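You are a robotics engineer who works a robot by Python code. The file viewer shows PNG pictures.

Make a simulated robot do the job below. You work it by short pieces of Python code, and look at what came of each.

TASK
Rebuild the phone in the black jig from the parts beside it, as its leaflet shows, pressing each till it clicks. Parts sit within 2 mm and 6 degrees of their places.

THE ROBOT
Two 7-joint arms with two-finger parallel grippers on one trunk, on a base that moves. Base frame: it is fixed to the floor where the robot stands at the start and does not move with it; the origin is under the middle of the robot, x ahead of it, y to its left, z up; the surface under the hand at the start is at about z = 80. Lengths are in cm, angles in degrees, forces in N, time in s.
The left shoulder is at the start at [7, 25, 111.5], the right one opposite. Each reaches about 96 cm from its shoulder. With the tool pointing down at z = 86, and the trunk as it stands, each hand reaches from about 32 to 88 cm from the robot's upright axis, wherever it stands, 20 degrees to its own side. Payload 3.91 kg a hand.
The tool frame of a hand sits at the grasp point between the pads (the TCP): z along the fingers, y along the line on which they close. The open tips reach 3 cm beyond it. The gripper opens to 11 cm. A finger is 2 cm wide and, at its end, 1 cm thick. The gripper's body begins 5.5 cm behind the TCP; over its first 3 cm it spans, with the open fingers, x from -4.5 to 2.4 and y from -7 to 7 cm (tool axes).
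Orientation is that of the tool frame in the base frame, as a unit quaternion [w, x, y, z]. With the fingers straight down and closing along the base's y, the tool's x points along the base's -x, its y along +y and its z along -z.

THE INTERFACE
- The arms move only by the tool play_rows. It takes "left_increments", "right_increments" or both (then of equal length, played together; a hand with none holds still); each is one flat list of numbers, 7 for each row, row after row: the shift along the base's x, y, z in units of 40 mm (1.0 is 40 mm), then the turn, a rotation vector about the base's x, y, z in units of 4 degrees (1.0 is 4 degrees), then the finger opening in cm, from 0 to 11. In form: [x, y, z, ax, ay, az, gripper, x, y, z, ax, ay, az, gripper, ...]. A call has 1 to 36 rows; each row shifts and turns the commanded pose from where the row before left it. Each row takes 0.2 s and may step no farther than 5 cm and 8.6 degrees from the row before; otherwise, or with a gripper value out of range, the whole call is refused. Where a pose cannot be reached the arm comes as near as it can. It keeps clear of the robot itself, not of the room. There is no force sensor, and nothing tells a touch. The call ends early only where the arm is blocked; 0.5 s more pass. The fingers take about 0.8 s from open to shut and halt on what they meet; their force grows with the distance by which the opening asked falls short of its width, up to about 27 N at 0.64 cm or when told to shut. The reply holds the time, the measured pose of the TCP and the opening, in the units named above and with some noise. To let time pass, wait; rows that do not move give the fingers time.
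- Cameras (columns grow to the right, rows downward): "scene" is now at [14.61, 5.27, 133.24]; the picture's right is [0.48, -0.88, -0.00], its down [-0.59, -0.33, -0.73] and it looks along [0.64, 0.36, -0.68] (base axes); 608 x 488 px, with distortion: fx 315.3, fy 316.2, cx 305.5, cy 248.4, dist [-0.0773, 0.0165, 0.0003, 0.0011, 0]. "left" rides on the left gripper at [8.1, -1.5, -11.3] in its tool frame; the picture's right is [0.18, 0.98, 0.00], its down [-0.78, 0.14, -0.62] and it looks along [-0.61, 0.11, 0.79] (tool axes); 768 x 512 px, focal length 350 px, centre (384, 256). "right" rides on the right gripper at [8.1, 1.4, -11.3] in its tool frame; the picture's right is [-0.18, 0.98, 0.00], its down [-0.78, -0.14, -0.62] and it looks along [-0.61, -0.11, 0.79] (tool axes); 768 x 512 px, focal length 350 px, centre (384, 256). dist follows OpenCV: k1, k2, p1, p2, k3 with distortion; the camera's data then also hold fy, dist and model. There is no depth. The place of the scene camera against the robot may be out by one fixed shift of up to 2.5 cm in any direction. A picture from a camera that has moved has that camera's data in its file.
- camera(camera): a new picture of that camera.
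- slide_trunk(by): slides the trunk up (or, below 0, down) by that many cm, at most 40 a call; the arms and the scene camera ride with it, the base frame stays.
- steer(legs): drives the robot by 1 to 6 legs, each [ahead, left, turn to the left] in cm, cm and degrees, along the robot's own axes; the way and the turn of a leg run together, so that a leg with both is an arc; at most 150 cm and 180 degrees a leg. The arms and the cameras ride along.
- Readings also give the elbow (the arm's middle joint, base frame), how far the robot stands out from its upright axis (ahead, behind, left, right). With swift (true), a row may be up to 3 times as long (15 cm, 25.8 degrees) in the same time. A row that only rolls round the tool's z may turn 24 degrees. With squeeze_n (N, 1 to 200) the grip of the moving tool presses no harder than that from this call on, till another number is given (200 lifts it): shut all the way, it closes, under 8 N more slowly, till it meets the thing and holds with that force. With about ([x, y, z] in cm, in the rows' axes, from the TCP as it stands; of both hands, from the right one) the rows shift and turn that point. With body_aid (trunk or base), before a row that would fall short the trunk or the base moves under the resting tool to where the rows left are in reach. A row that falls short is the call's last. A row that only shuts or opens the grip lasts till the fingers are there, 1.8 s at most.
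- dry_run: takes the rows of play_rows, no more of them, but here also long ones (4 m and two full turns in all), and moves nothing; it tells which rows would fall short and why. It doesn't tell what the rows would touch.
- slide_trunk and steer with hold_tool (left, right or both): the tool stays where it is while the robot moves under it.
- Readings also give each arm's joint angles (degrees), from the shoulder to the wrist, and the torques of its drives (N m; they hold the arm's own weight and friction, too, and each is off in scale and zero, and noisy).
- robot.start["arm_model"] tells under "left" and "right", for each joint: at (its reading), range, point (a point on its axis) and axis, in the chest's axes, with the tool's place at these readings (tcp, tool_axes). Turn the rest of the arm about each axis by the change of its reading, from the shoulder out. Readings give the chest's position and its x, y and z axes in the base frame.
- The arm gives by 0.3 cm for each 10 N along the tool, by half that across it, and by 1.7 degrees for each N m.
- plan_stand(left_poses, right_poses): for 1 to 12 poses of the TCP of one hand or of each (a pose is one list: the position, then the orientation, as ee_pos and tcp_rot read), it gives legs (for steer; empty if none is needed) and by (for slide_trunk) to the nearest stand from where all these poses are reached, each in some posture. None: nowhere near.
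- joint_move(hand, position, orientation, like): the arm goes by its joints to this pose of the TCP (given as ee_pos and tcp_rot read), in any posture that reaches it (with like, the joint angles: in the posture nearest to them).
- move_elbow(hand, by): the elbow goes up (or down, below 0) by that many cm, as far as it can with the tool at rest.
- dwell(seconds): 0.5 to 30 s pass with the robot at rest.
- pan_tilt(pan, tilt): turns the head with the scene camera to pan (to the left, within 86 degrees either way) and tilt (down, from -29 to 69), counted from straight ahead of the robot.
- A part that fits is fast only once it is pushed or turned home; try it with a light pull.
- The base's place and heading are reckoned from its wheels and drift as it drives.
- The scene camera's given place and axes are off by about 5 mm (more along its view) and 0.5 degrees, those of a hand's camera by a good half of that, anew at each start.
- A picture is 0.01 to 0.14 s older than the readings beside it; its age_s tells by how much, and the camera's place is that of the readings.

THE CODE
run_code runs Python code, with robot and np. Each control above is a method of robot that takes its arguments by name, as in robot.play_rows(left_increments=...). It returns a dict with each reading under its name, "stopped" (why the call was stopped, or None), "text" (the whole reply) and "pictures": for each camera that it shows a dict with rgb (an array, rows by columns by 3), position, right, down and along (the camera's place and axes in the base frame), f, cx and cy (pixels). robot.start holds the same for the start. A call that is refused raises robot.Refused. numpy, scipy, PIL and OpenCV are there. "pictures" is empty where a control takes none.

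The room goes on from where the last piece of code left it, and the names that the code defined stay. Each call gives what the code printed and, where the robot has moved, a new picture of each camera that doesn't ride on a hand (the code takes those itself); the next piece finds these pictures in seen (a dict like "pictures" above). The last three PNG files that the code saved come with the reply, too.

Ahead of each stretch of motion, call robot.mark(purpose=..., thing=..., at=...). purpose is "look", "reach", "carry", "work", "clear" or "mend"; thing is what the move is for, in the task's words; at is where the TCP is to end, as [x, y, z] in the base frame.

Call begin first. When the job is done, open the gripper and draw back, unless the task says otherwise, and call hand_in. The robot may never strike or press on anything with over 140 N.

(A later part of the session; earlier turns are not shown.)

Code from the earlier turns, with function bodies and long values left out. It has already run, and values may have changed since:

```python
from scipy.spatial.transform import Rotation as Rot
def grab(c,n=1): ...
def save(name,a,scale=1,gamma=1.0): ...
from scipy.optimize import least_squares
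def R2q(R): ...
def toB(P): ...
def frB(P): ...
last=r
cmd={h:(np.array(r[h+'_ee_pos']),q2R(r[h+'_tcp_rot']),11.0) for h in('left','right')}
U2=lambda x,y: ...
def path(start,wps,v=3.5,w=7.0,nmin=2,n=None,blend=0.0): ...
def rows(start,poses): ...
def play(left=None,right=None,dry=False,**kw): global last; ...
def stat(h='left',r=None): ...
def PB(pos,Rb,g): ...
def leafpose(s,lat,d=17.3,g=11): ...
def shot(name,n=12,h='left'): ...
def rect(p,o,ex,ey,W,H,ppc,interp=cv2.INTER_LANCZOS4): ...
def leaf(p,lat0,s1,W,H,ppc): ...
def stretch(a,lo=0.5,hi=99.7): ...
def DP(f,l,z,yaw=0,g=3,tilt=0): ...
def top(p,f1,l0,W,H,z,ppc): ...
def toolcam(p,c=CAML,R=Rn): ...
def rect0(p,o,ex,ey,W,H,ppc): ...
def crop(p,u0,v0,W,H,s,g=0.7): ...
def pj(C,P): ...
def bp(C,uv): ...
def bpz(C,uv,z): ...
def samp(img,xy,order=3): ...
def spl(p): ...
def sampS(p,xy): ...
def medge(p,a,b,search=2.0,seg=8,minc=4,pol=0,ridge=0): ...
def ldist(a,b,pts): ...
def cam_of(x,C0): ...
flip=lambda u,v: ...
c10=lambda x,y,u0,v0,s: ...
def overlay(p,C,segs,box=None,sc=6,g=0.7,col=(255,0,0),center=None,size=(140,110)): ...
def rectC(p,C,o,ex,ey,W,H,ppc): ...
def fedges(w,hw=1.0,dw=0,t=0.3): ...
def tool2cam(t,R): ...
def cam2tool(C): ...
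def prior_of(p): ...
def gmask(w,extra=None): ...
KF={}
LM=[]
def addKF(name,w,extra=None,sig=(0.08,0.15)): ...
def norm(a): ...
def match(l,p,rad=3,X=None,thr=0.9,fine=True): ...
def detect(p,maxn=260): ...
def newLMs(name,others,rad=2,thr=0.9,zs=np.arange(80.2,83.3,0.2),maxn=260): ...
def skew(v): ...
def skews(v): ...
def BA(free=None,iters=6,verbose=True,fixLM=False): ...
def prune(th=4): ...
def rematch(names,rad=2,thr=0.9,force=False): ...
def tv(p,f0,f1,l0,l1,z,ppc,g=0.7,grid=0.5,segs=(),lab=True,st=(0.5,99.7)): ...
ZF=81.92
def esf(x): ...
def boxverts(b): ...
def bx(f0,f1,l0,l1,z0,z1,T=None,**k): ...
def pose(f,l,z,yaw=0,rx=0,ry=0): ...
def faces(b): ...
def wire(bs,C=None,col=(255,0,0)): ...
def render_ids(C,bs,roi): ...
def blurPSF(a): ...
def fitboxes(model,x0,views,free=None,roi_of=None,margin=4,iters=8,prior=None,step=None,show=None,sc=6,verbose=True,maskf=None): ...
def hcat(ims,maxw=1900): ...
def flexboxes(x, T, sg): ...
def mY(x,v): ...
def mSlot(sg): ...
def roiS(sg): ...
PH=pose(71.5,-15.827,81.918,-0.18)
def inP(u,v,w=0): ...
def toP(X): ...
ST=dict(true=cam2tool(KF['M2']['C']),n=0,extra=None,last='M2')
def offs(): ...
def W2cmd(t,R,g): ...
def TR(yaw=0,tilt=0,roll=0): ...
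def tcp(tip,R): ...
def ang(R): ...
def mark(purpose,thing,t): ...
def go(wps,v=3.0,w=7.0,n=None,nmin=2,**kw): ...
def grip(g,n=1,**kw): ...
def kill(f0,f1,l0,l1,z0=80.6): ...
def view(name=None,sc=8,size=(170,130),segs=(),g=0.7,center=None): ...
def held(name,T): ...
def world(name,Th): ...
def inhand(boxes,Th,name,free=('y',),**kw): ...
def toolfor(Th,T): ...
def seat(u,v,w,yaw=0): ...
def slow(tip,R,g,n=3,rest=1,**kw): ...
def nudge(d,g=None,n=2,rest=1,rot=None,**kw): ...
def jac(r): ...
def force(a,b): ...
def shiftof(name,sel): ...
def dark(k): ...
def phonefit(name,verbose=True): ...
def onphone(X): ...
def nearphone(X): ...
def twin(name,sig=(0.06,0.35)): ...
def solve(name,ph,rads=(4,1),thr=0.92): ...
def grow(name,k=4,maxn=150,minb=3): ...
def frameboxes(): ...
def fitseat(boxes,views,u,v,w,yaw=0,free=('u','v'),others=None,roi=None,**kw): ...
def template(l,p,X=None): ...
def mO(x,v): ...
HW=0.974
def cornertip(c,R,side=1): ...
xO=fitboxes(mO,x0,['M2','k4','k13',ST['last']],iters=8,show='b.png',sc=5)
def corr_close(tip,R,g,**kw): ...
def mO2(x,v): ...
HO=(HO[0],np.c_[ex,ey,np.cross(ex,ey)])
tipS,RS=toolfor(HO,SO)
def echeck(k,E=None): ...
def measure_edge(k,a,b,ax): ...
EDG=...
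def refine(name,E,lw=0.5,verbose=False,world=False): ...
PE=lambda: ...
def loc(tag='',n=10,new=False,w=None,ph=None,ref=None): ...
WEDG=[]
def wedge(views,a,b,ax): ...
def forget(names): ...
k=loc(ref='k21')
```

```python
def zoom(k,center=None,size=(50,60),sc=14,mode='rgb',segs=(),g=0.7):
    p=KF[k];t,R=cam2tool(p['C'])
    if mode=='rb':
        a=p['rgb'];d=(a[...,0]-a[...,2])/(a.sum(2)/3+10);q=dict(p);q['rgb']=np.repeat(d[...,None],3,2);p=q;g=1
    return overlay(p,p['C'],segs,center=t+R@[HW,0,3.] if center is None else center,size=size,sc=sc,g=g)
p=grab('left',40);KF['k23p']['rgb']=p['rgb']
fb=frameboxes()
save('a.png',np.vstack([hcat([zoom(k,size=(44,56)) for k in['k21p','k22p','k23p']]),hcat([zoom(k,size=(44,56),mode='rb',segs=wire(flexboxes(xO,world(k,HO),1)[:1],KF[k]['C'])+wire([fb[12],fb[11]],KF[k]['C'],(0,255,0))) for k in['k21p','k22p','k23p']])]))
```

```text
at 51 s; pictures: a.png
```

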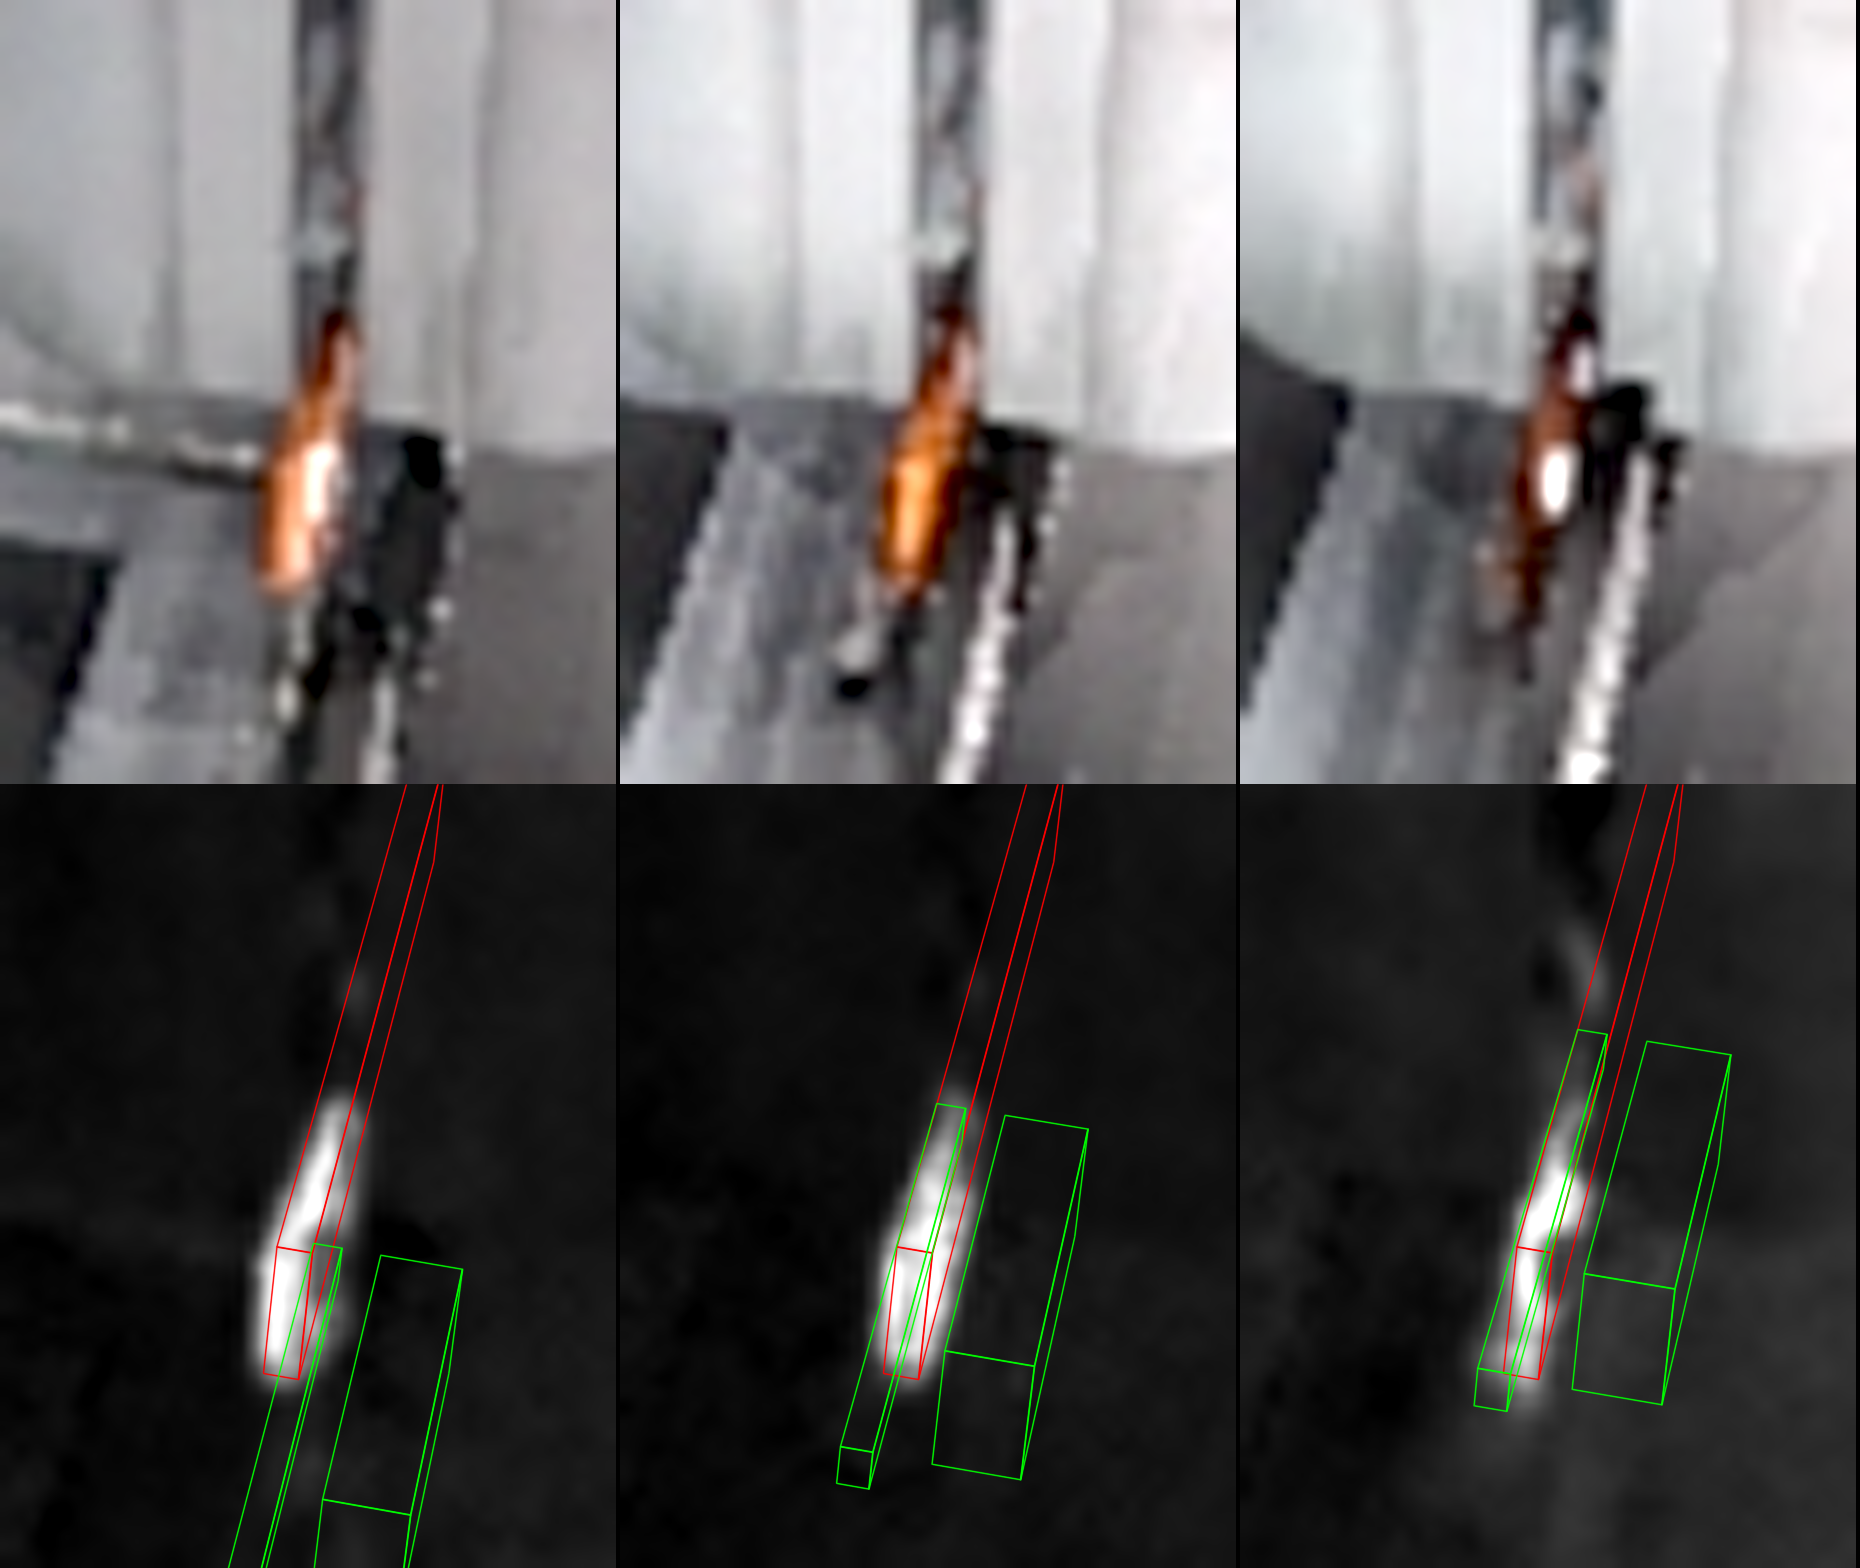

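```python
mark('work','orange key flex',tcp(tipS,RS))
nudge([0,-0.06,-0.15],n=2,rest=0)
k=loc(ref='k21');print('part',toP(world(k,HO)[0]).round(3));a=[zoom(k,size=(44,56)),zoom(k,size=(44,56),mode='rb',segs=wire(flexboxes(xO,world(k,HO),1)[:1],KF[k]['C'])+wire([fb[12],fb[11]],KF[k]['C'],(0,255,0)))]
save('a.png',hcat(a))
```

```text
k24 t 51.6 n 26 chi 1.06 tip [ 72.683 -19.375  82.47 ] ypr [-0.12 30.09  0.41] true-cmd [ 0.127 -0.429  0.292] vs prior [ 0.07 -0.04  0.12] w 0.05 F [0.2 0.7 6. ]
   phone: n 6 24 chi 1.21 tip in P [ 1.276 -3.465  0.235] ypr [-0.39 30.26  0.46] | frame shift [-0.097 -0.084  0.318] rot [-0.05  0.17  0.24] rise at tip 0.317
part [-0.344 -3.461 -0.391]
at 52 s; pictures: scene, a.png
```

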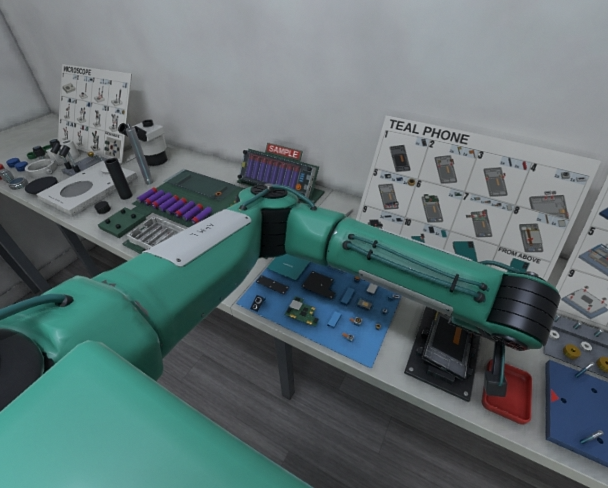

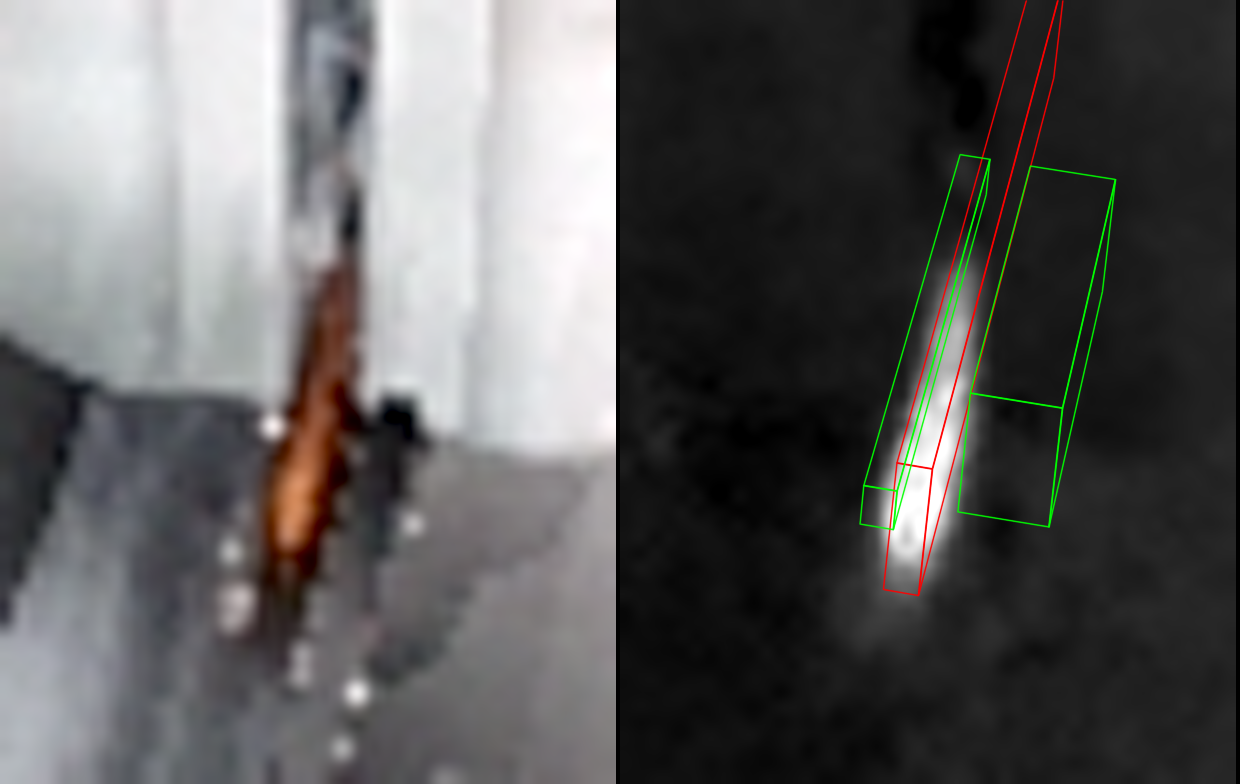

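```python
save('a.png',np.vstack([crop(KF[k],0,200,520,312,3,0.6) for k in['k23','k24']]))
```

```text
at 52 s; pictures: a.png
```

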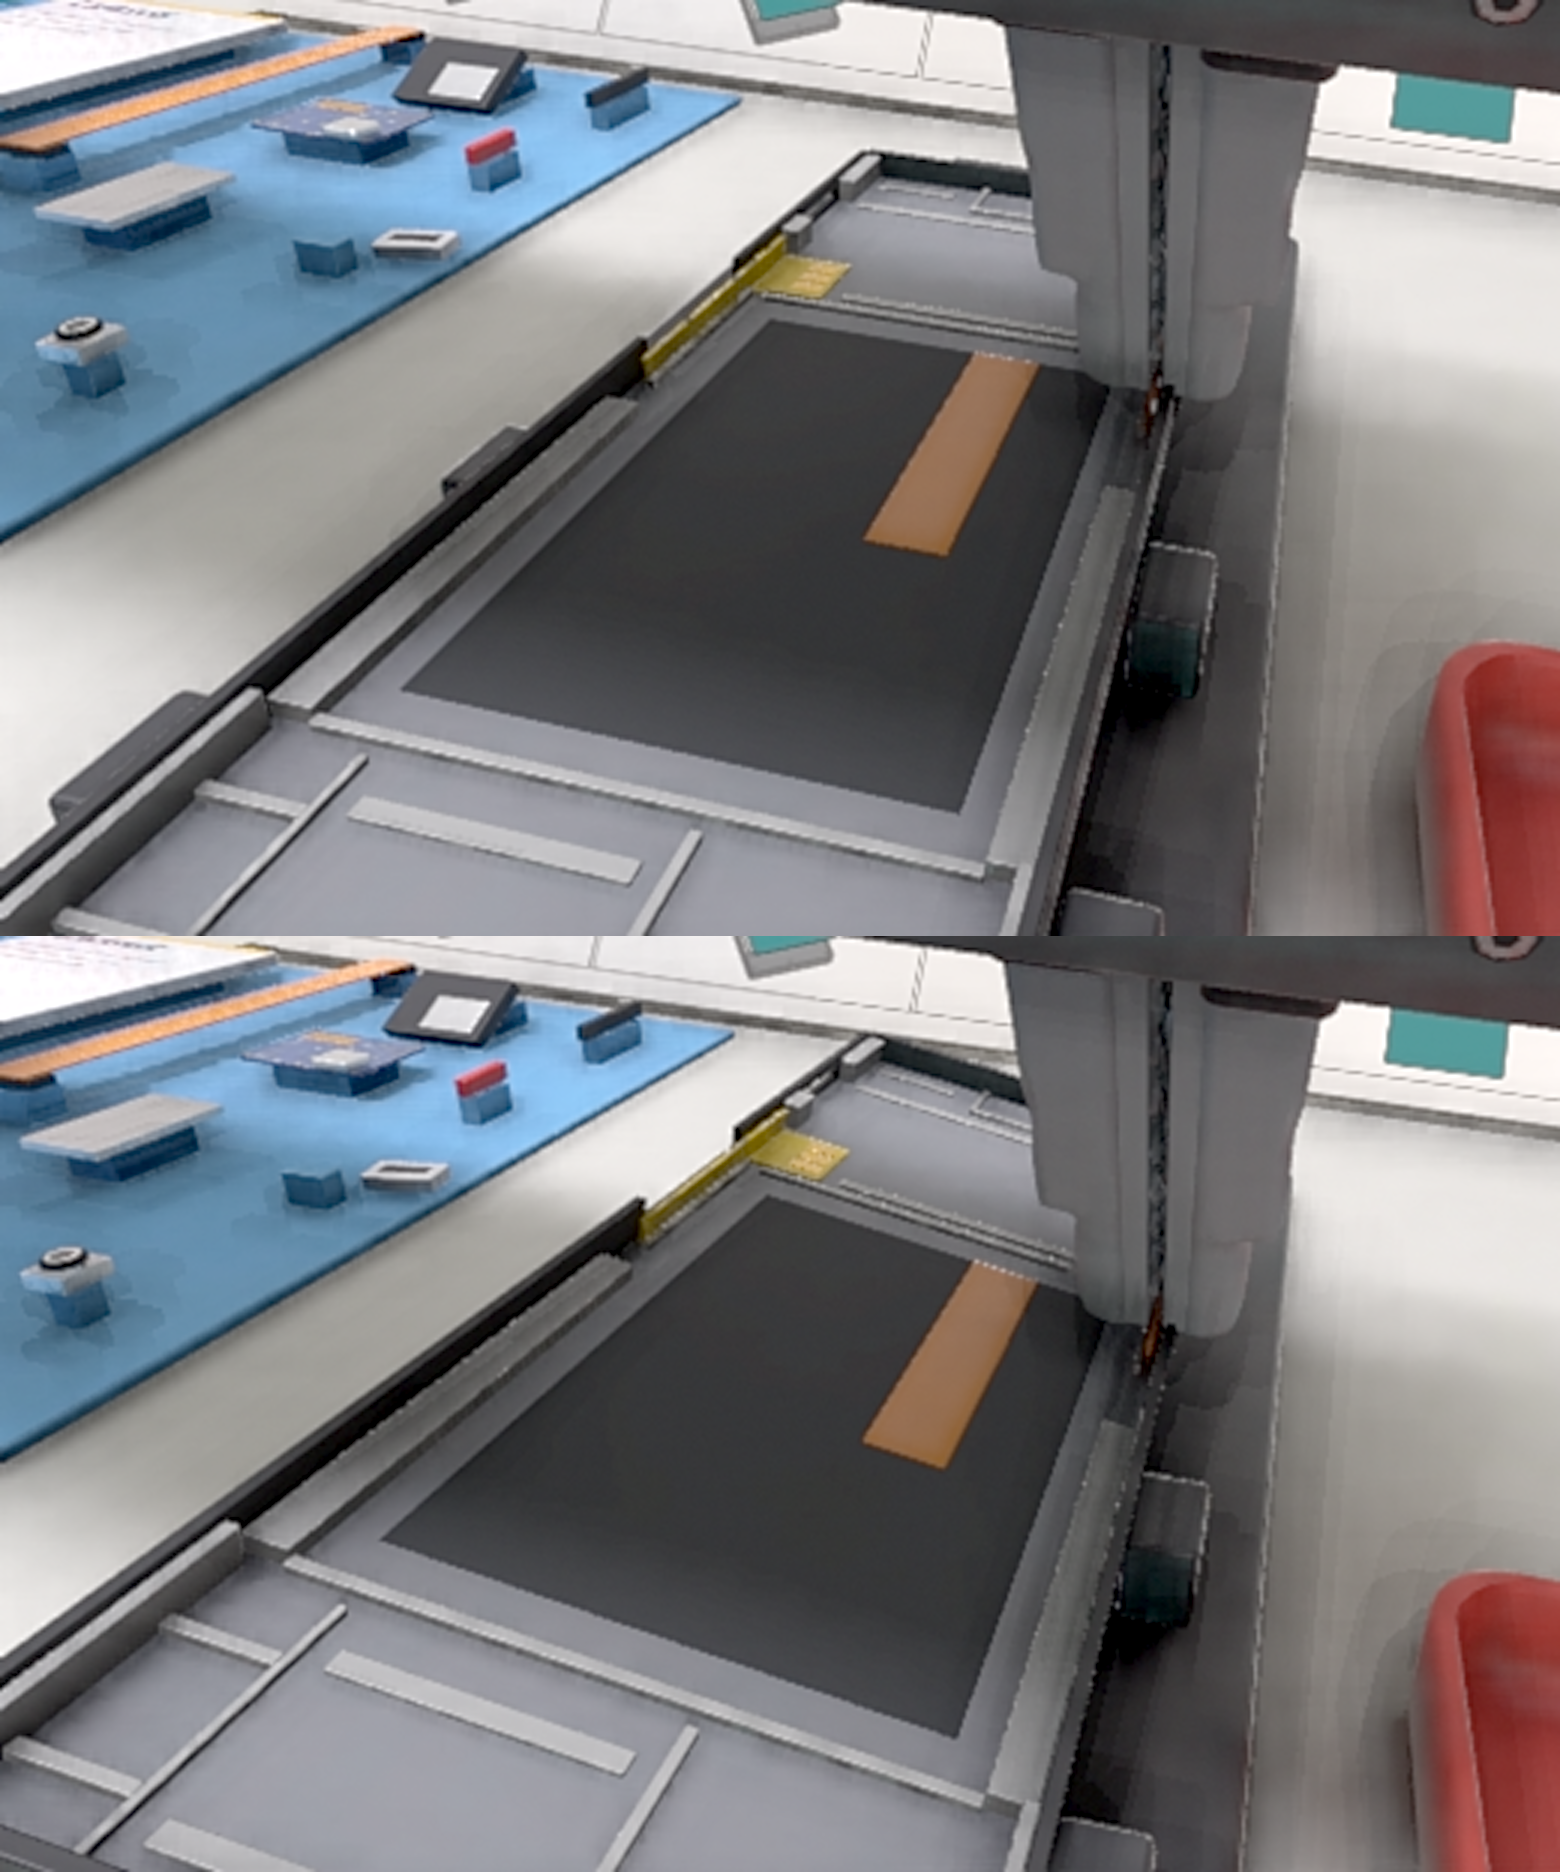

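```python
forget(['k24p']);KF['k24p']['skip']=True
mark('mend','phone frame in the jig',tcp(tipS,RS))
nudge([0,0.04,0.2],n=5,rest=1)
k=loc(ref='k21');print('part',toP(world(k,HO)[0]).round(3));a=[zoom(k,size=(44,56)),zoom(k,size=(44,56),mode='rb',segs=wire(flexboxes(xO,world(k,HO),1)[:1],KF[k]['C'])+wire([fb[12],fb[11]],KF[k]['C'],(0,255,0)))]
save('a.png',hcat(a));save('b.png',crop(KF[k],0,200,520,312,3,0.6))
```

```text
k25 t 52.8 n 25 chi 1.20 tip [ 72.701 -19.348  82.542] ypr [-0.18 29.97  0.41] true-cmd [ 0.15  -0.44   0.167] vs prior [ 0.01 -0.    0.05] w 0.04 F [-0.7  0.3  3.7]
   phone: n 23 72 chi 0.57 tip in P [ 1.214 -3.505  0.633] ypr [-0.2  30.13  0.29] | frame shift [-0.009 -0.012  0.   ] rot [0.11 0.17 0.08] rise at tip -0.010
part [-0.407 -3.506  0.011]
at 53 s; pictures: scene, a.png, b.png
```

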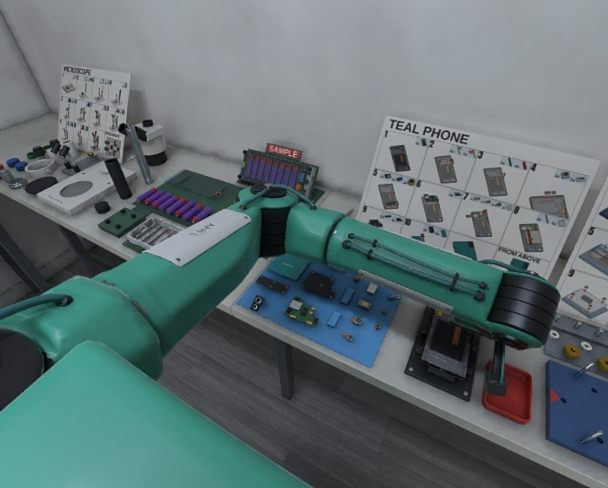

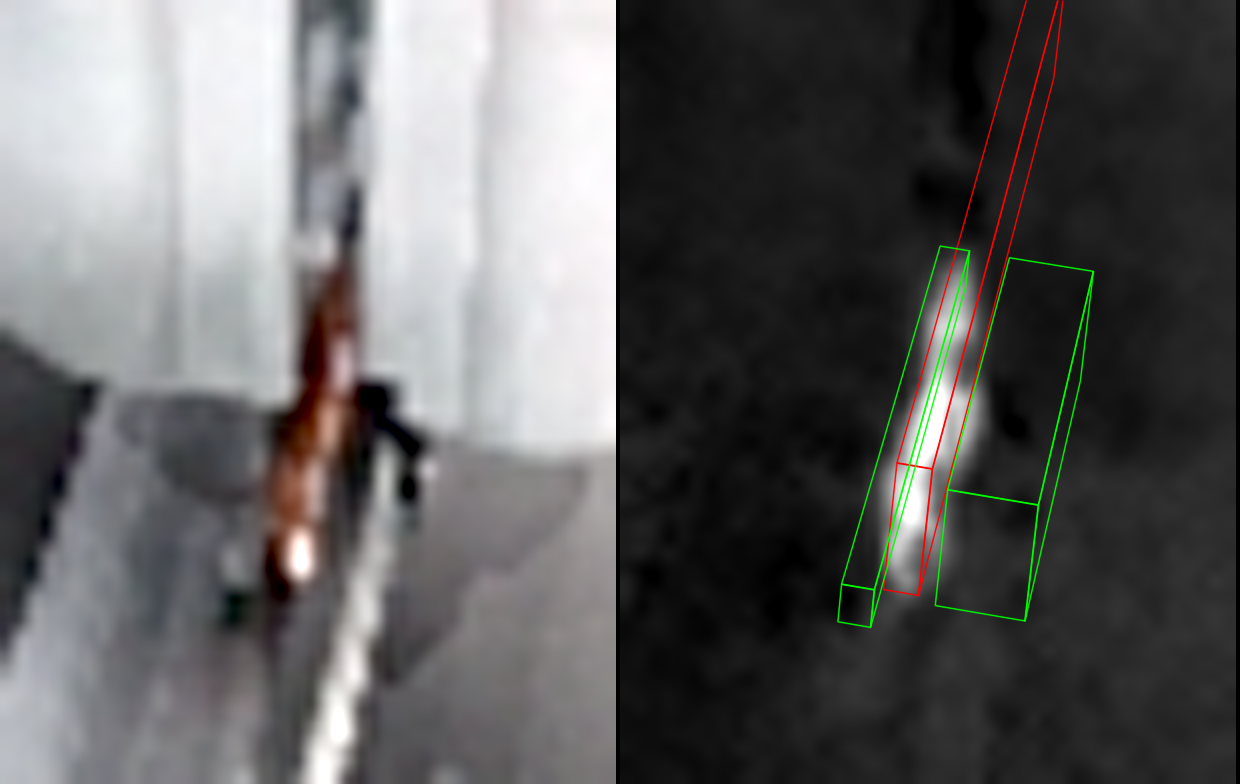

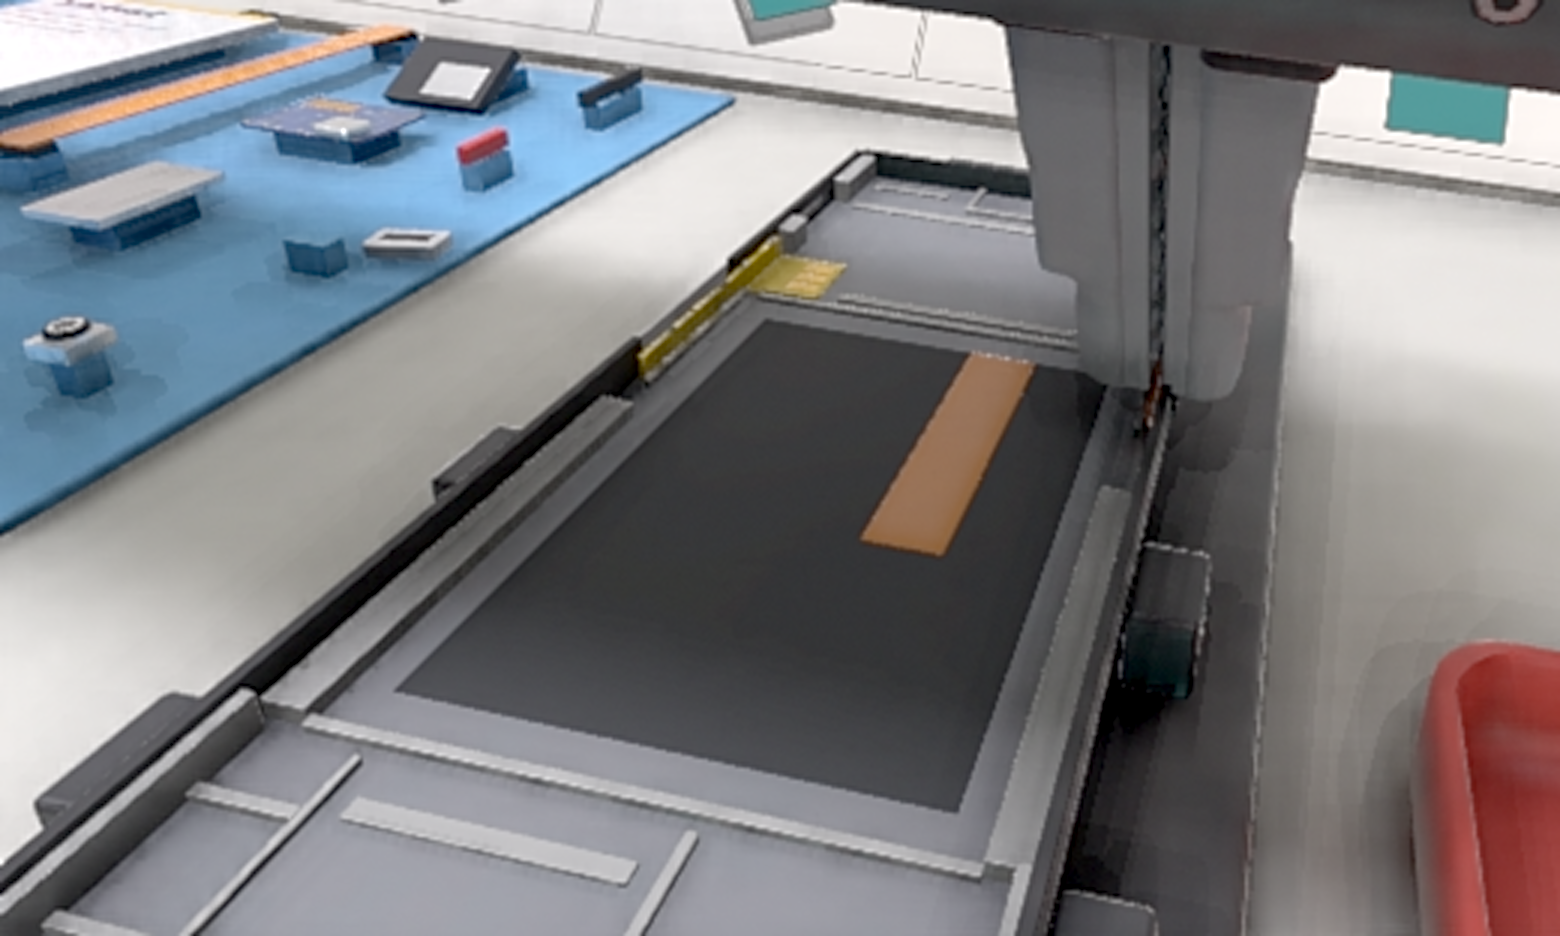

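```python
mark('work','orange key flex',tcp(tipS,RS))
nudge([0,0,0.24],n=2,rest=0)
k=loc(ref='k21');print('part',toP(world(k,HO)[0]).round(3));a=[zoom(k,size=(44,56)),zoom(k,size=(44,56),mode='rb',segs=wire(flexboxes(xO,world(k,HO),1)[:1],KF[k]['C'])+wire([fb[12],fb[11]],KF[k]['C'],(0,255,0)))]
save('a.png',hcat(a))
```

```text
k26 t 53.9 n 30 chi 1.04 tip [ 72.678 -19.276  82.664] ypr [-0.2  29.91  0.31] true-cmd [ 0.13  -0.363  0.051] vs prior [0.   0.02 0.05] w 0.07 F [ 0.2 -0.6 -0.3]
   phone: n 25 71 chi 0.68 tip in P [ 1.174 -3.453  0.751] ypr [-0.19 30.05  0.28] | frame shift [ 0.013  0.007 -0.001] rot [0.02 0.14 0.01] rise at tip -0.005
part [-0.449 -3.454  0.131]
at 54 s; pictures: scene, a.png
```

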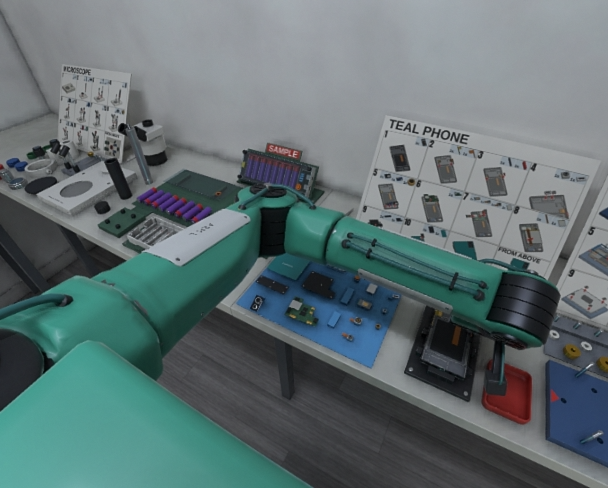

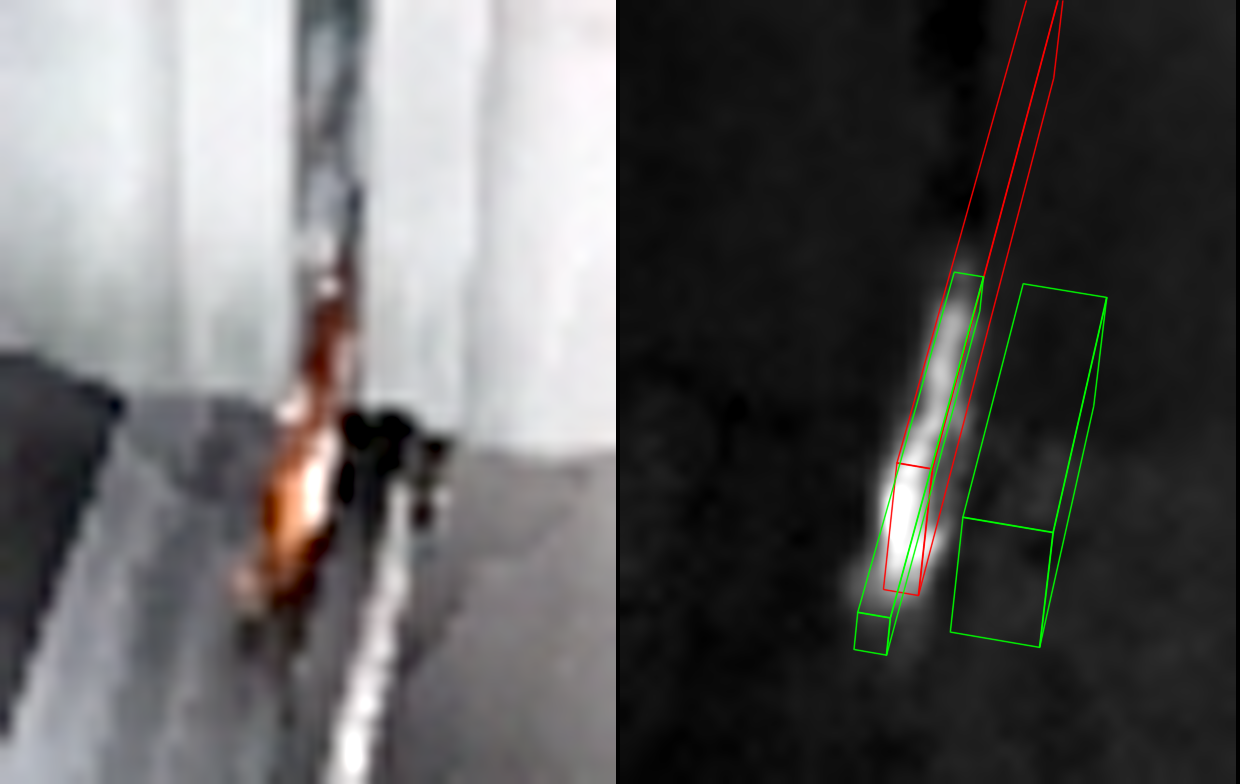

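```python
nudge([0,-0.065,0],n=1,rest=0)
nudge([0,0,-0.13],n=2,rest=0)
def strip_view(k): return hcat([zoom(k,size=(44,56)),zoom(k,size=(44,56),mode='rb',segs=wire(flexboxes(xO,world(k,HO),1)[:1],KF[k]['C'])+wire([fb[12],fb[11]],KF[k]['C'],(0,255,0)))])
k=loc(ref='k21');print('part',toP(world(k,HO)[0]).round(3));save('a.png',strip_view(k))
```

```text
k27 t 55.0 n 28 chi 1.20 tip [ 72.731 -19.294  82.658] ypr [-0.16 29.88  0.31] true-cmd [ 0.184 -0.317  0.175] vs prior [0.01 0.04 0.04] w 0.07 F [-0.3 -0.2  0.3]
   phone: n 25 72 chi 0.55 tip in P [ 1.238 -3.472  0.738] ypr [-0.2  30.08  0.29] | frame shift [-0.001  0.008  0.007] rot [0.01 0.19 0.05] rise at tip 0.002
part [-0.384 -3.473  0.117]
at 55 s; pictures: scene, a.png
```

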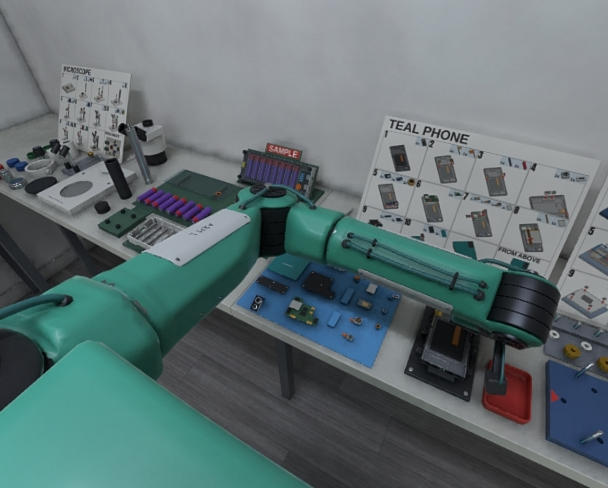

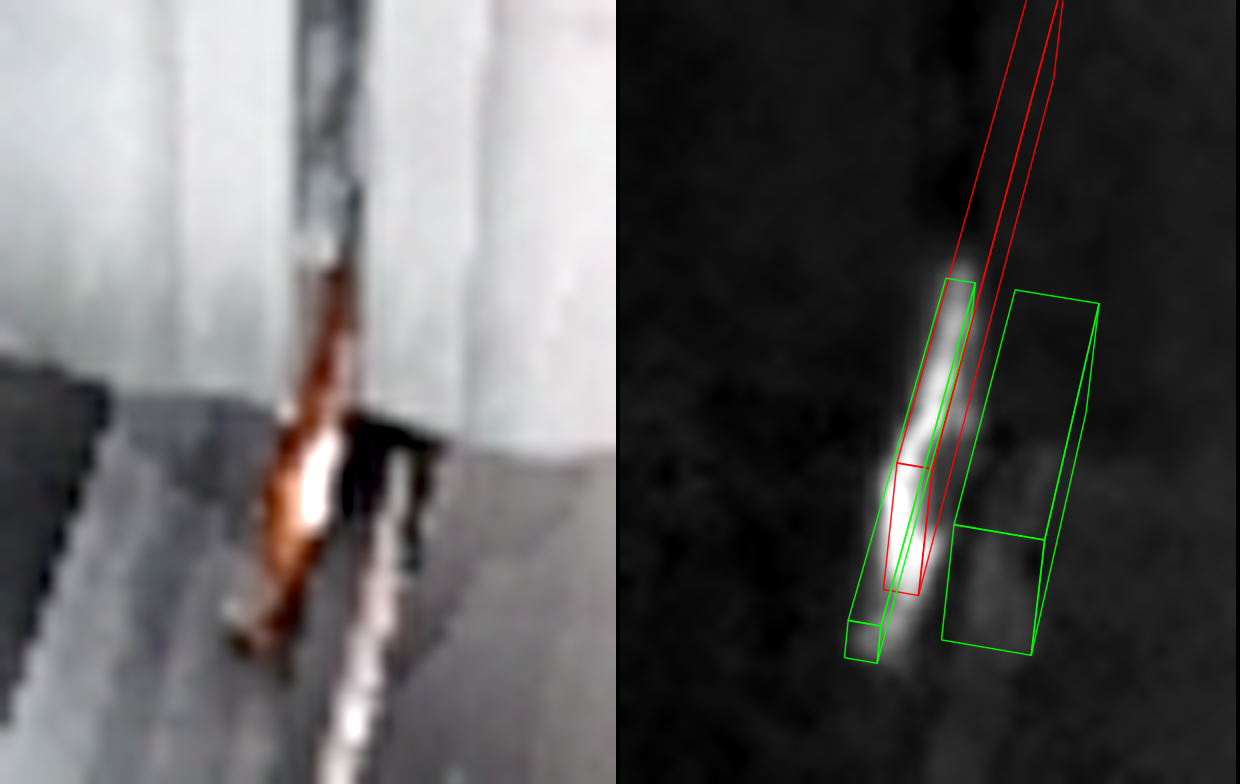

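```python
nudge([-0.06,-0.045,-0.03],n=1,rest=0)
nudge([0,0,-0.10],n=1,rest=0)
k=loc(ref='k21');print('part',toP(world(k,HO)[0]).round(3));save('a.png',strip_view(k))
```

```text
k28 t 56.1 n 30 chi 1.36 tip [ 72.656 -19.43   82.554] ypr [-0.14 29.93  0.36] true-cmd [ 0.167 -0.412  0.2  ] vs prior [0.   0.01 0.01] w 0.08 F [-0.2  0.9  2.4]
   phone: n 25 72 chi 0.65 tip in P [ 1.184 -3.551  0.642] ypr [-3.000e-02  3.012e+01  3.000e-01] | frame shift [-0.014 -0.046  0.002] rot [ 0.05  0.19 -0.08] rise at tip -0.006
part [-0.437 -3.557  0.02 ]
at 56 s; pictures: scene, a.png
```

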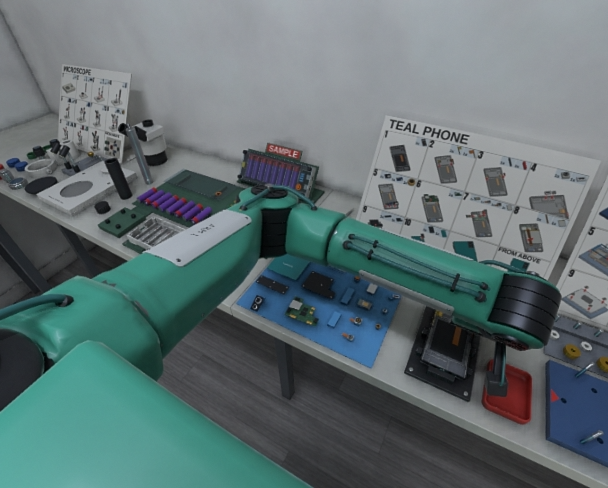

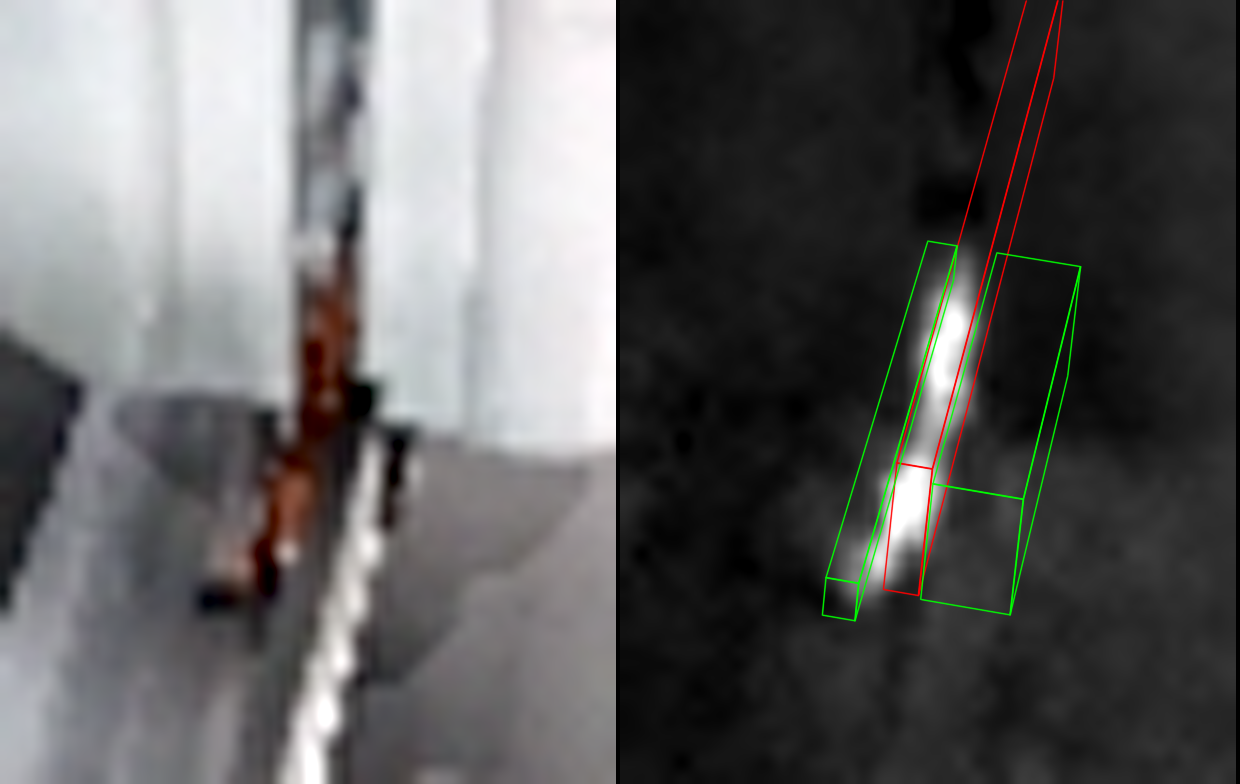

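```python
nudge([0,0.035,0.05],n=1,rest=0)
grip(0.5,squeeze_n=200)
nudge([0.1,0,0.55],n=2,rest=0)
nudge([0.25,0.52,0.05],n=2,rest=0)
k=loc(ref='k21')
sb=flexboxes(xO,seat(-.48,-3.511,0),1)
save('a.png',hcat([zoom(k,size=(70,80),sc=11),zoom(k,size=(70,80),sc=11,segs=wire(sb[:2],KF[k]['C'])+wire([fb[12],fb[11]],KF[k]['C'],(0,255,0)))]))
print('corner',toP(KF[k]['tip']+KF[k]['R']@[HW,0,0]))
```

```text
k29 t 58.3 n 35 chi 0.76 tip [ 73.03  -18.908  83.116] ypr [-0.16 29.84  0.4 ] true-cmd [ 0.195 -0.446  0.115] vs prior [ 0.04 -0.04  0.09] w 0.52 F [ 0.4 -0.1 -0.3]
   phone: n 24 78 chi 0.72 tip in P [ 1.536 -3.17   1.202] ypr [-0.95 30.03  0.35] | frame shift [-0.045  0.072  0.004] rot [0.05 0.19 0.82] rise at tip -0.004
corner [ 0.69310501 -3.15827984  0.7149518 ]
at 58 s; pictures: scene, a.png
```

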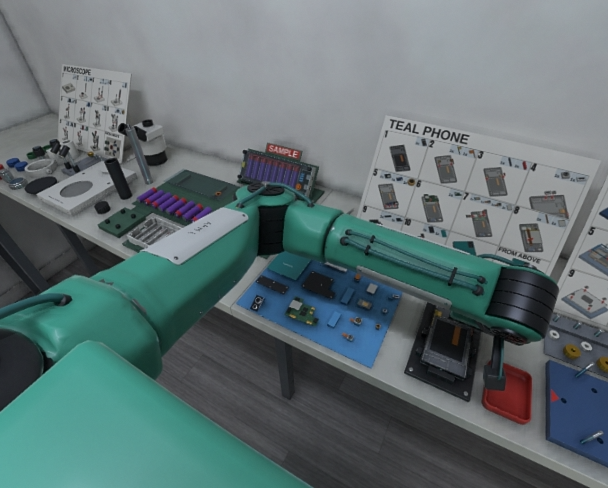

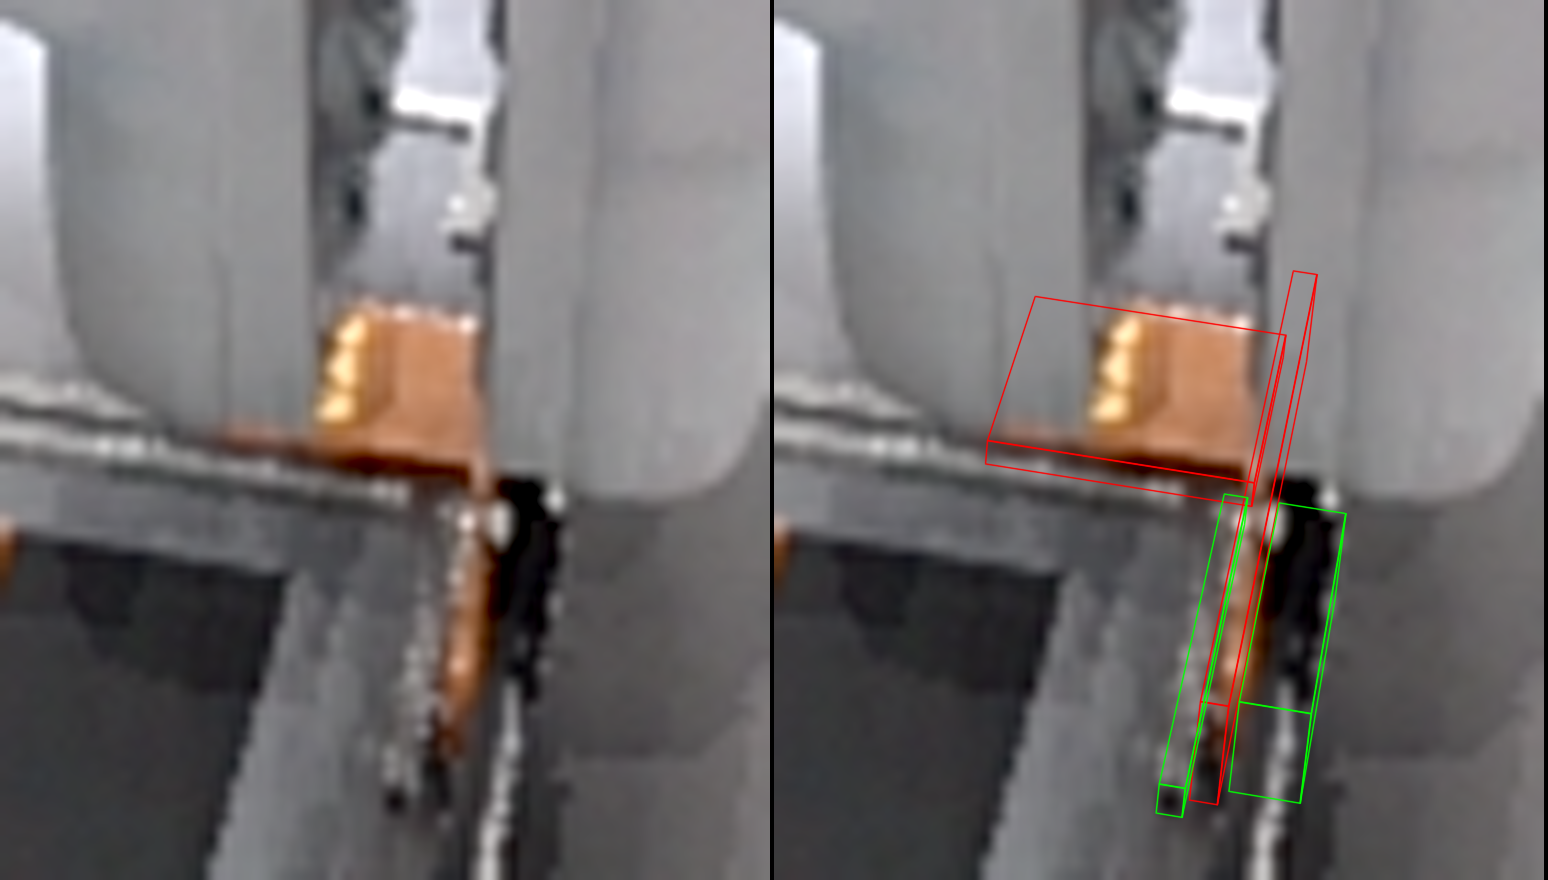

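```python
nudge([0,0.12,-0.1],n=1,rest=0)
nudge([0,0,-0.40],n=3,rest=1)
k=loc(ref='k29')
save('a.png',hcat([zoom(k,size=(70,80),sc=11),zoom(k,size=(70,80),sc=11,segs=wire(sb[:2],KF[k]['C'])+wire([fb[12],fb[11]],KF[k]['C'],(0,255,0)))]))
print('corner',toP(KF[k]['tip']+KF[k]['R']@[HW,0,0]))
```

```text
k30 t 59.7 n 34 chi 1.08 tip [ 73.012 -18.696  82.719] ypr [-0.26 29.89  0.34] true-cmd [ 0.175 -0.348  0.217] vs prior [0.01 0.01 0.02] w 0.55 F [ 0.5 -0.6  3.6]
   phone: n 23 74 chi 0.83 tip in P [ 1.491 -2.957  0.811] ypr [-0.95 30.11  0.26] | frame shift [-0.01   0.074 -0.001] rot [0.07 0.23 0.72] rise at tip -0.010
corner [ 0.64812912 -2.94585782  0.32256031]
at 60 s; pictures: scene, a.png
```

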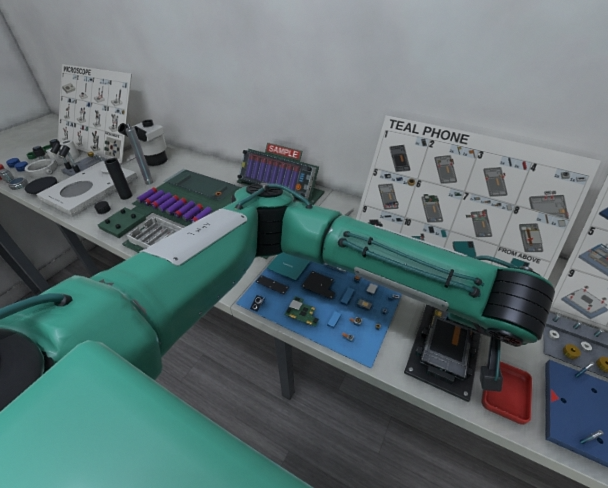

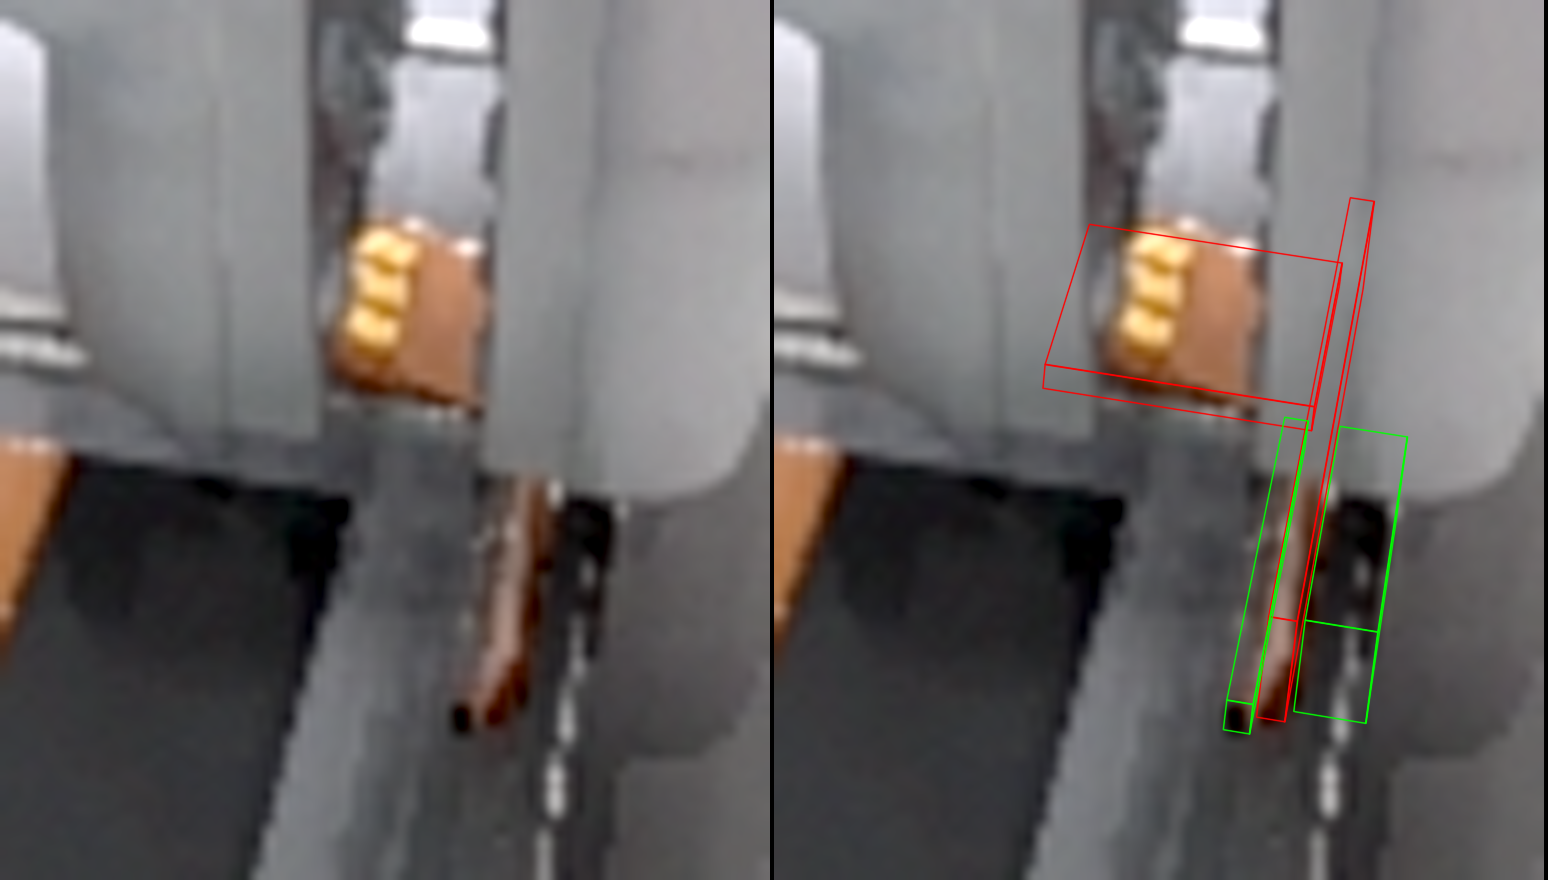

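```python
nudge([0,0,-0.14],n=2,rest=1)
k=loc(ref='k29')
def sv2(k): return hcat([zoom(k,size=(70,80),sc=11),zoom(k,size=(70,80),sc=11,segs=wire(sb[:2],KF[k]['C'])+wire([fb[12],fb[11]],KF[k]['C'],(0,255,0)))])
save('a.png',sv2(k))
print('corner',toP(KF[k]['tip']+KF[k]['R']@[HW,0,0]))
```

```text
k31 t 60.9 n 33 chi 1.12 tip [ 72.969 -18.786  82.64 ] ypr [-0.22 29.93  0.34] true-cmd [ 0.13  -0.439  0.276] vs prior [ 0.02 -0.04 -0.01] w 0.55 F [ 0.1 -0.7  3.9]
   phone: n 21 74 chi 0.70 tip in P [ 1.436 -3.035  0.738] ypr [-0.89 30.17  0.21] | frame shift [ 0.     0.063 -0.003] rot [0.12 0.24 0.74] rise at tip -0.016
corner [ 0.59380501 -3.02471094  0.24805932]
at 61 s; pictures: scene, a.png
```

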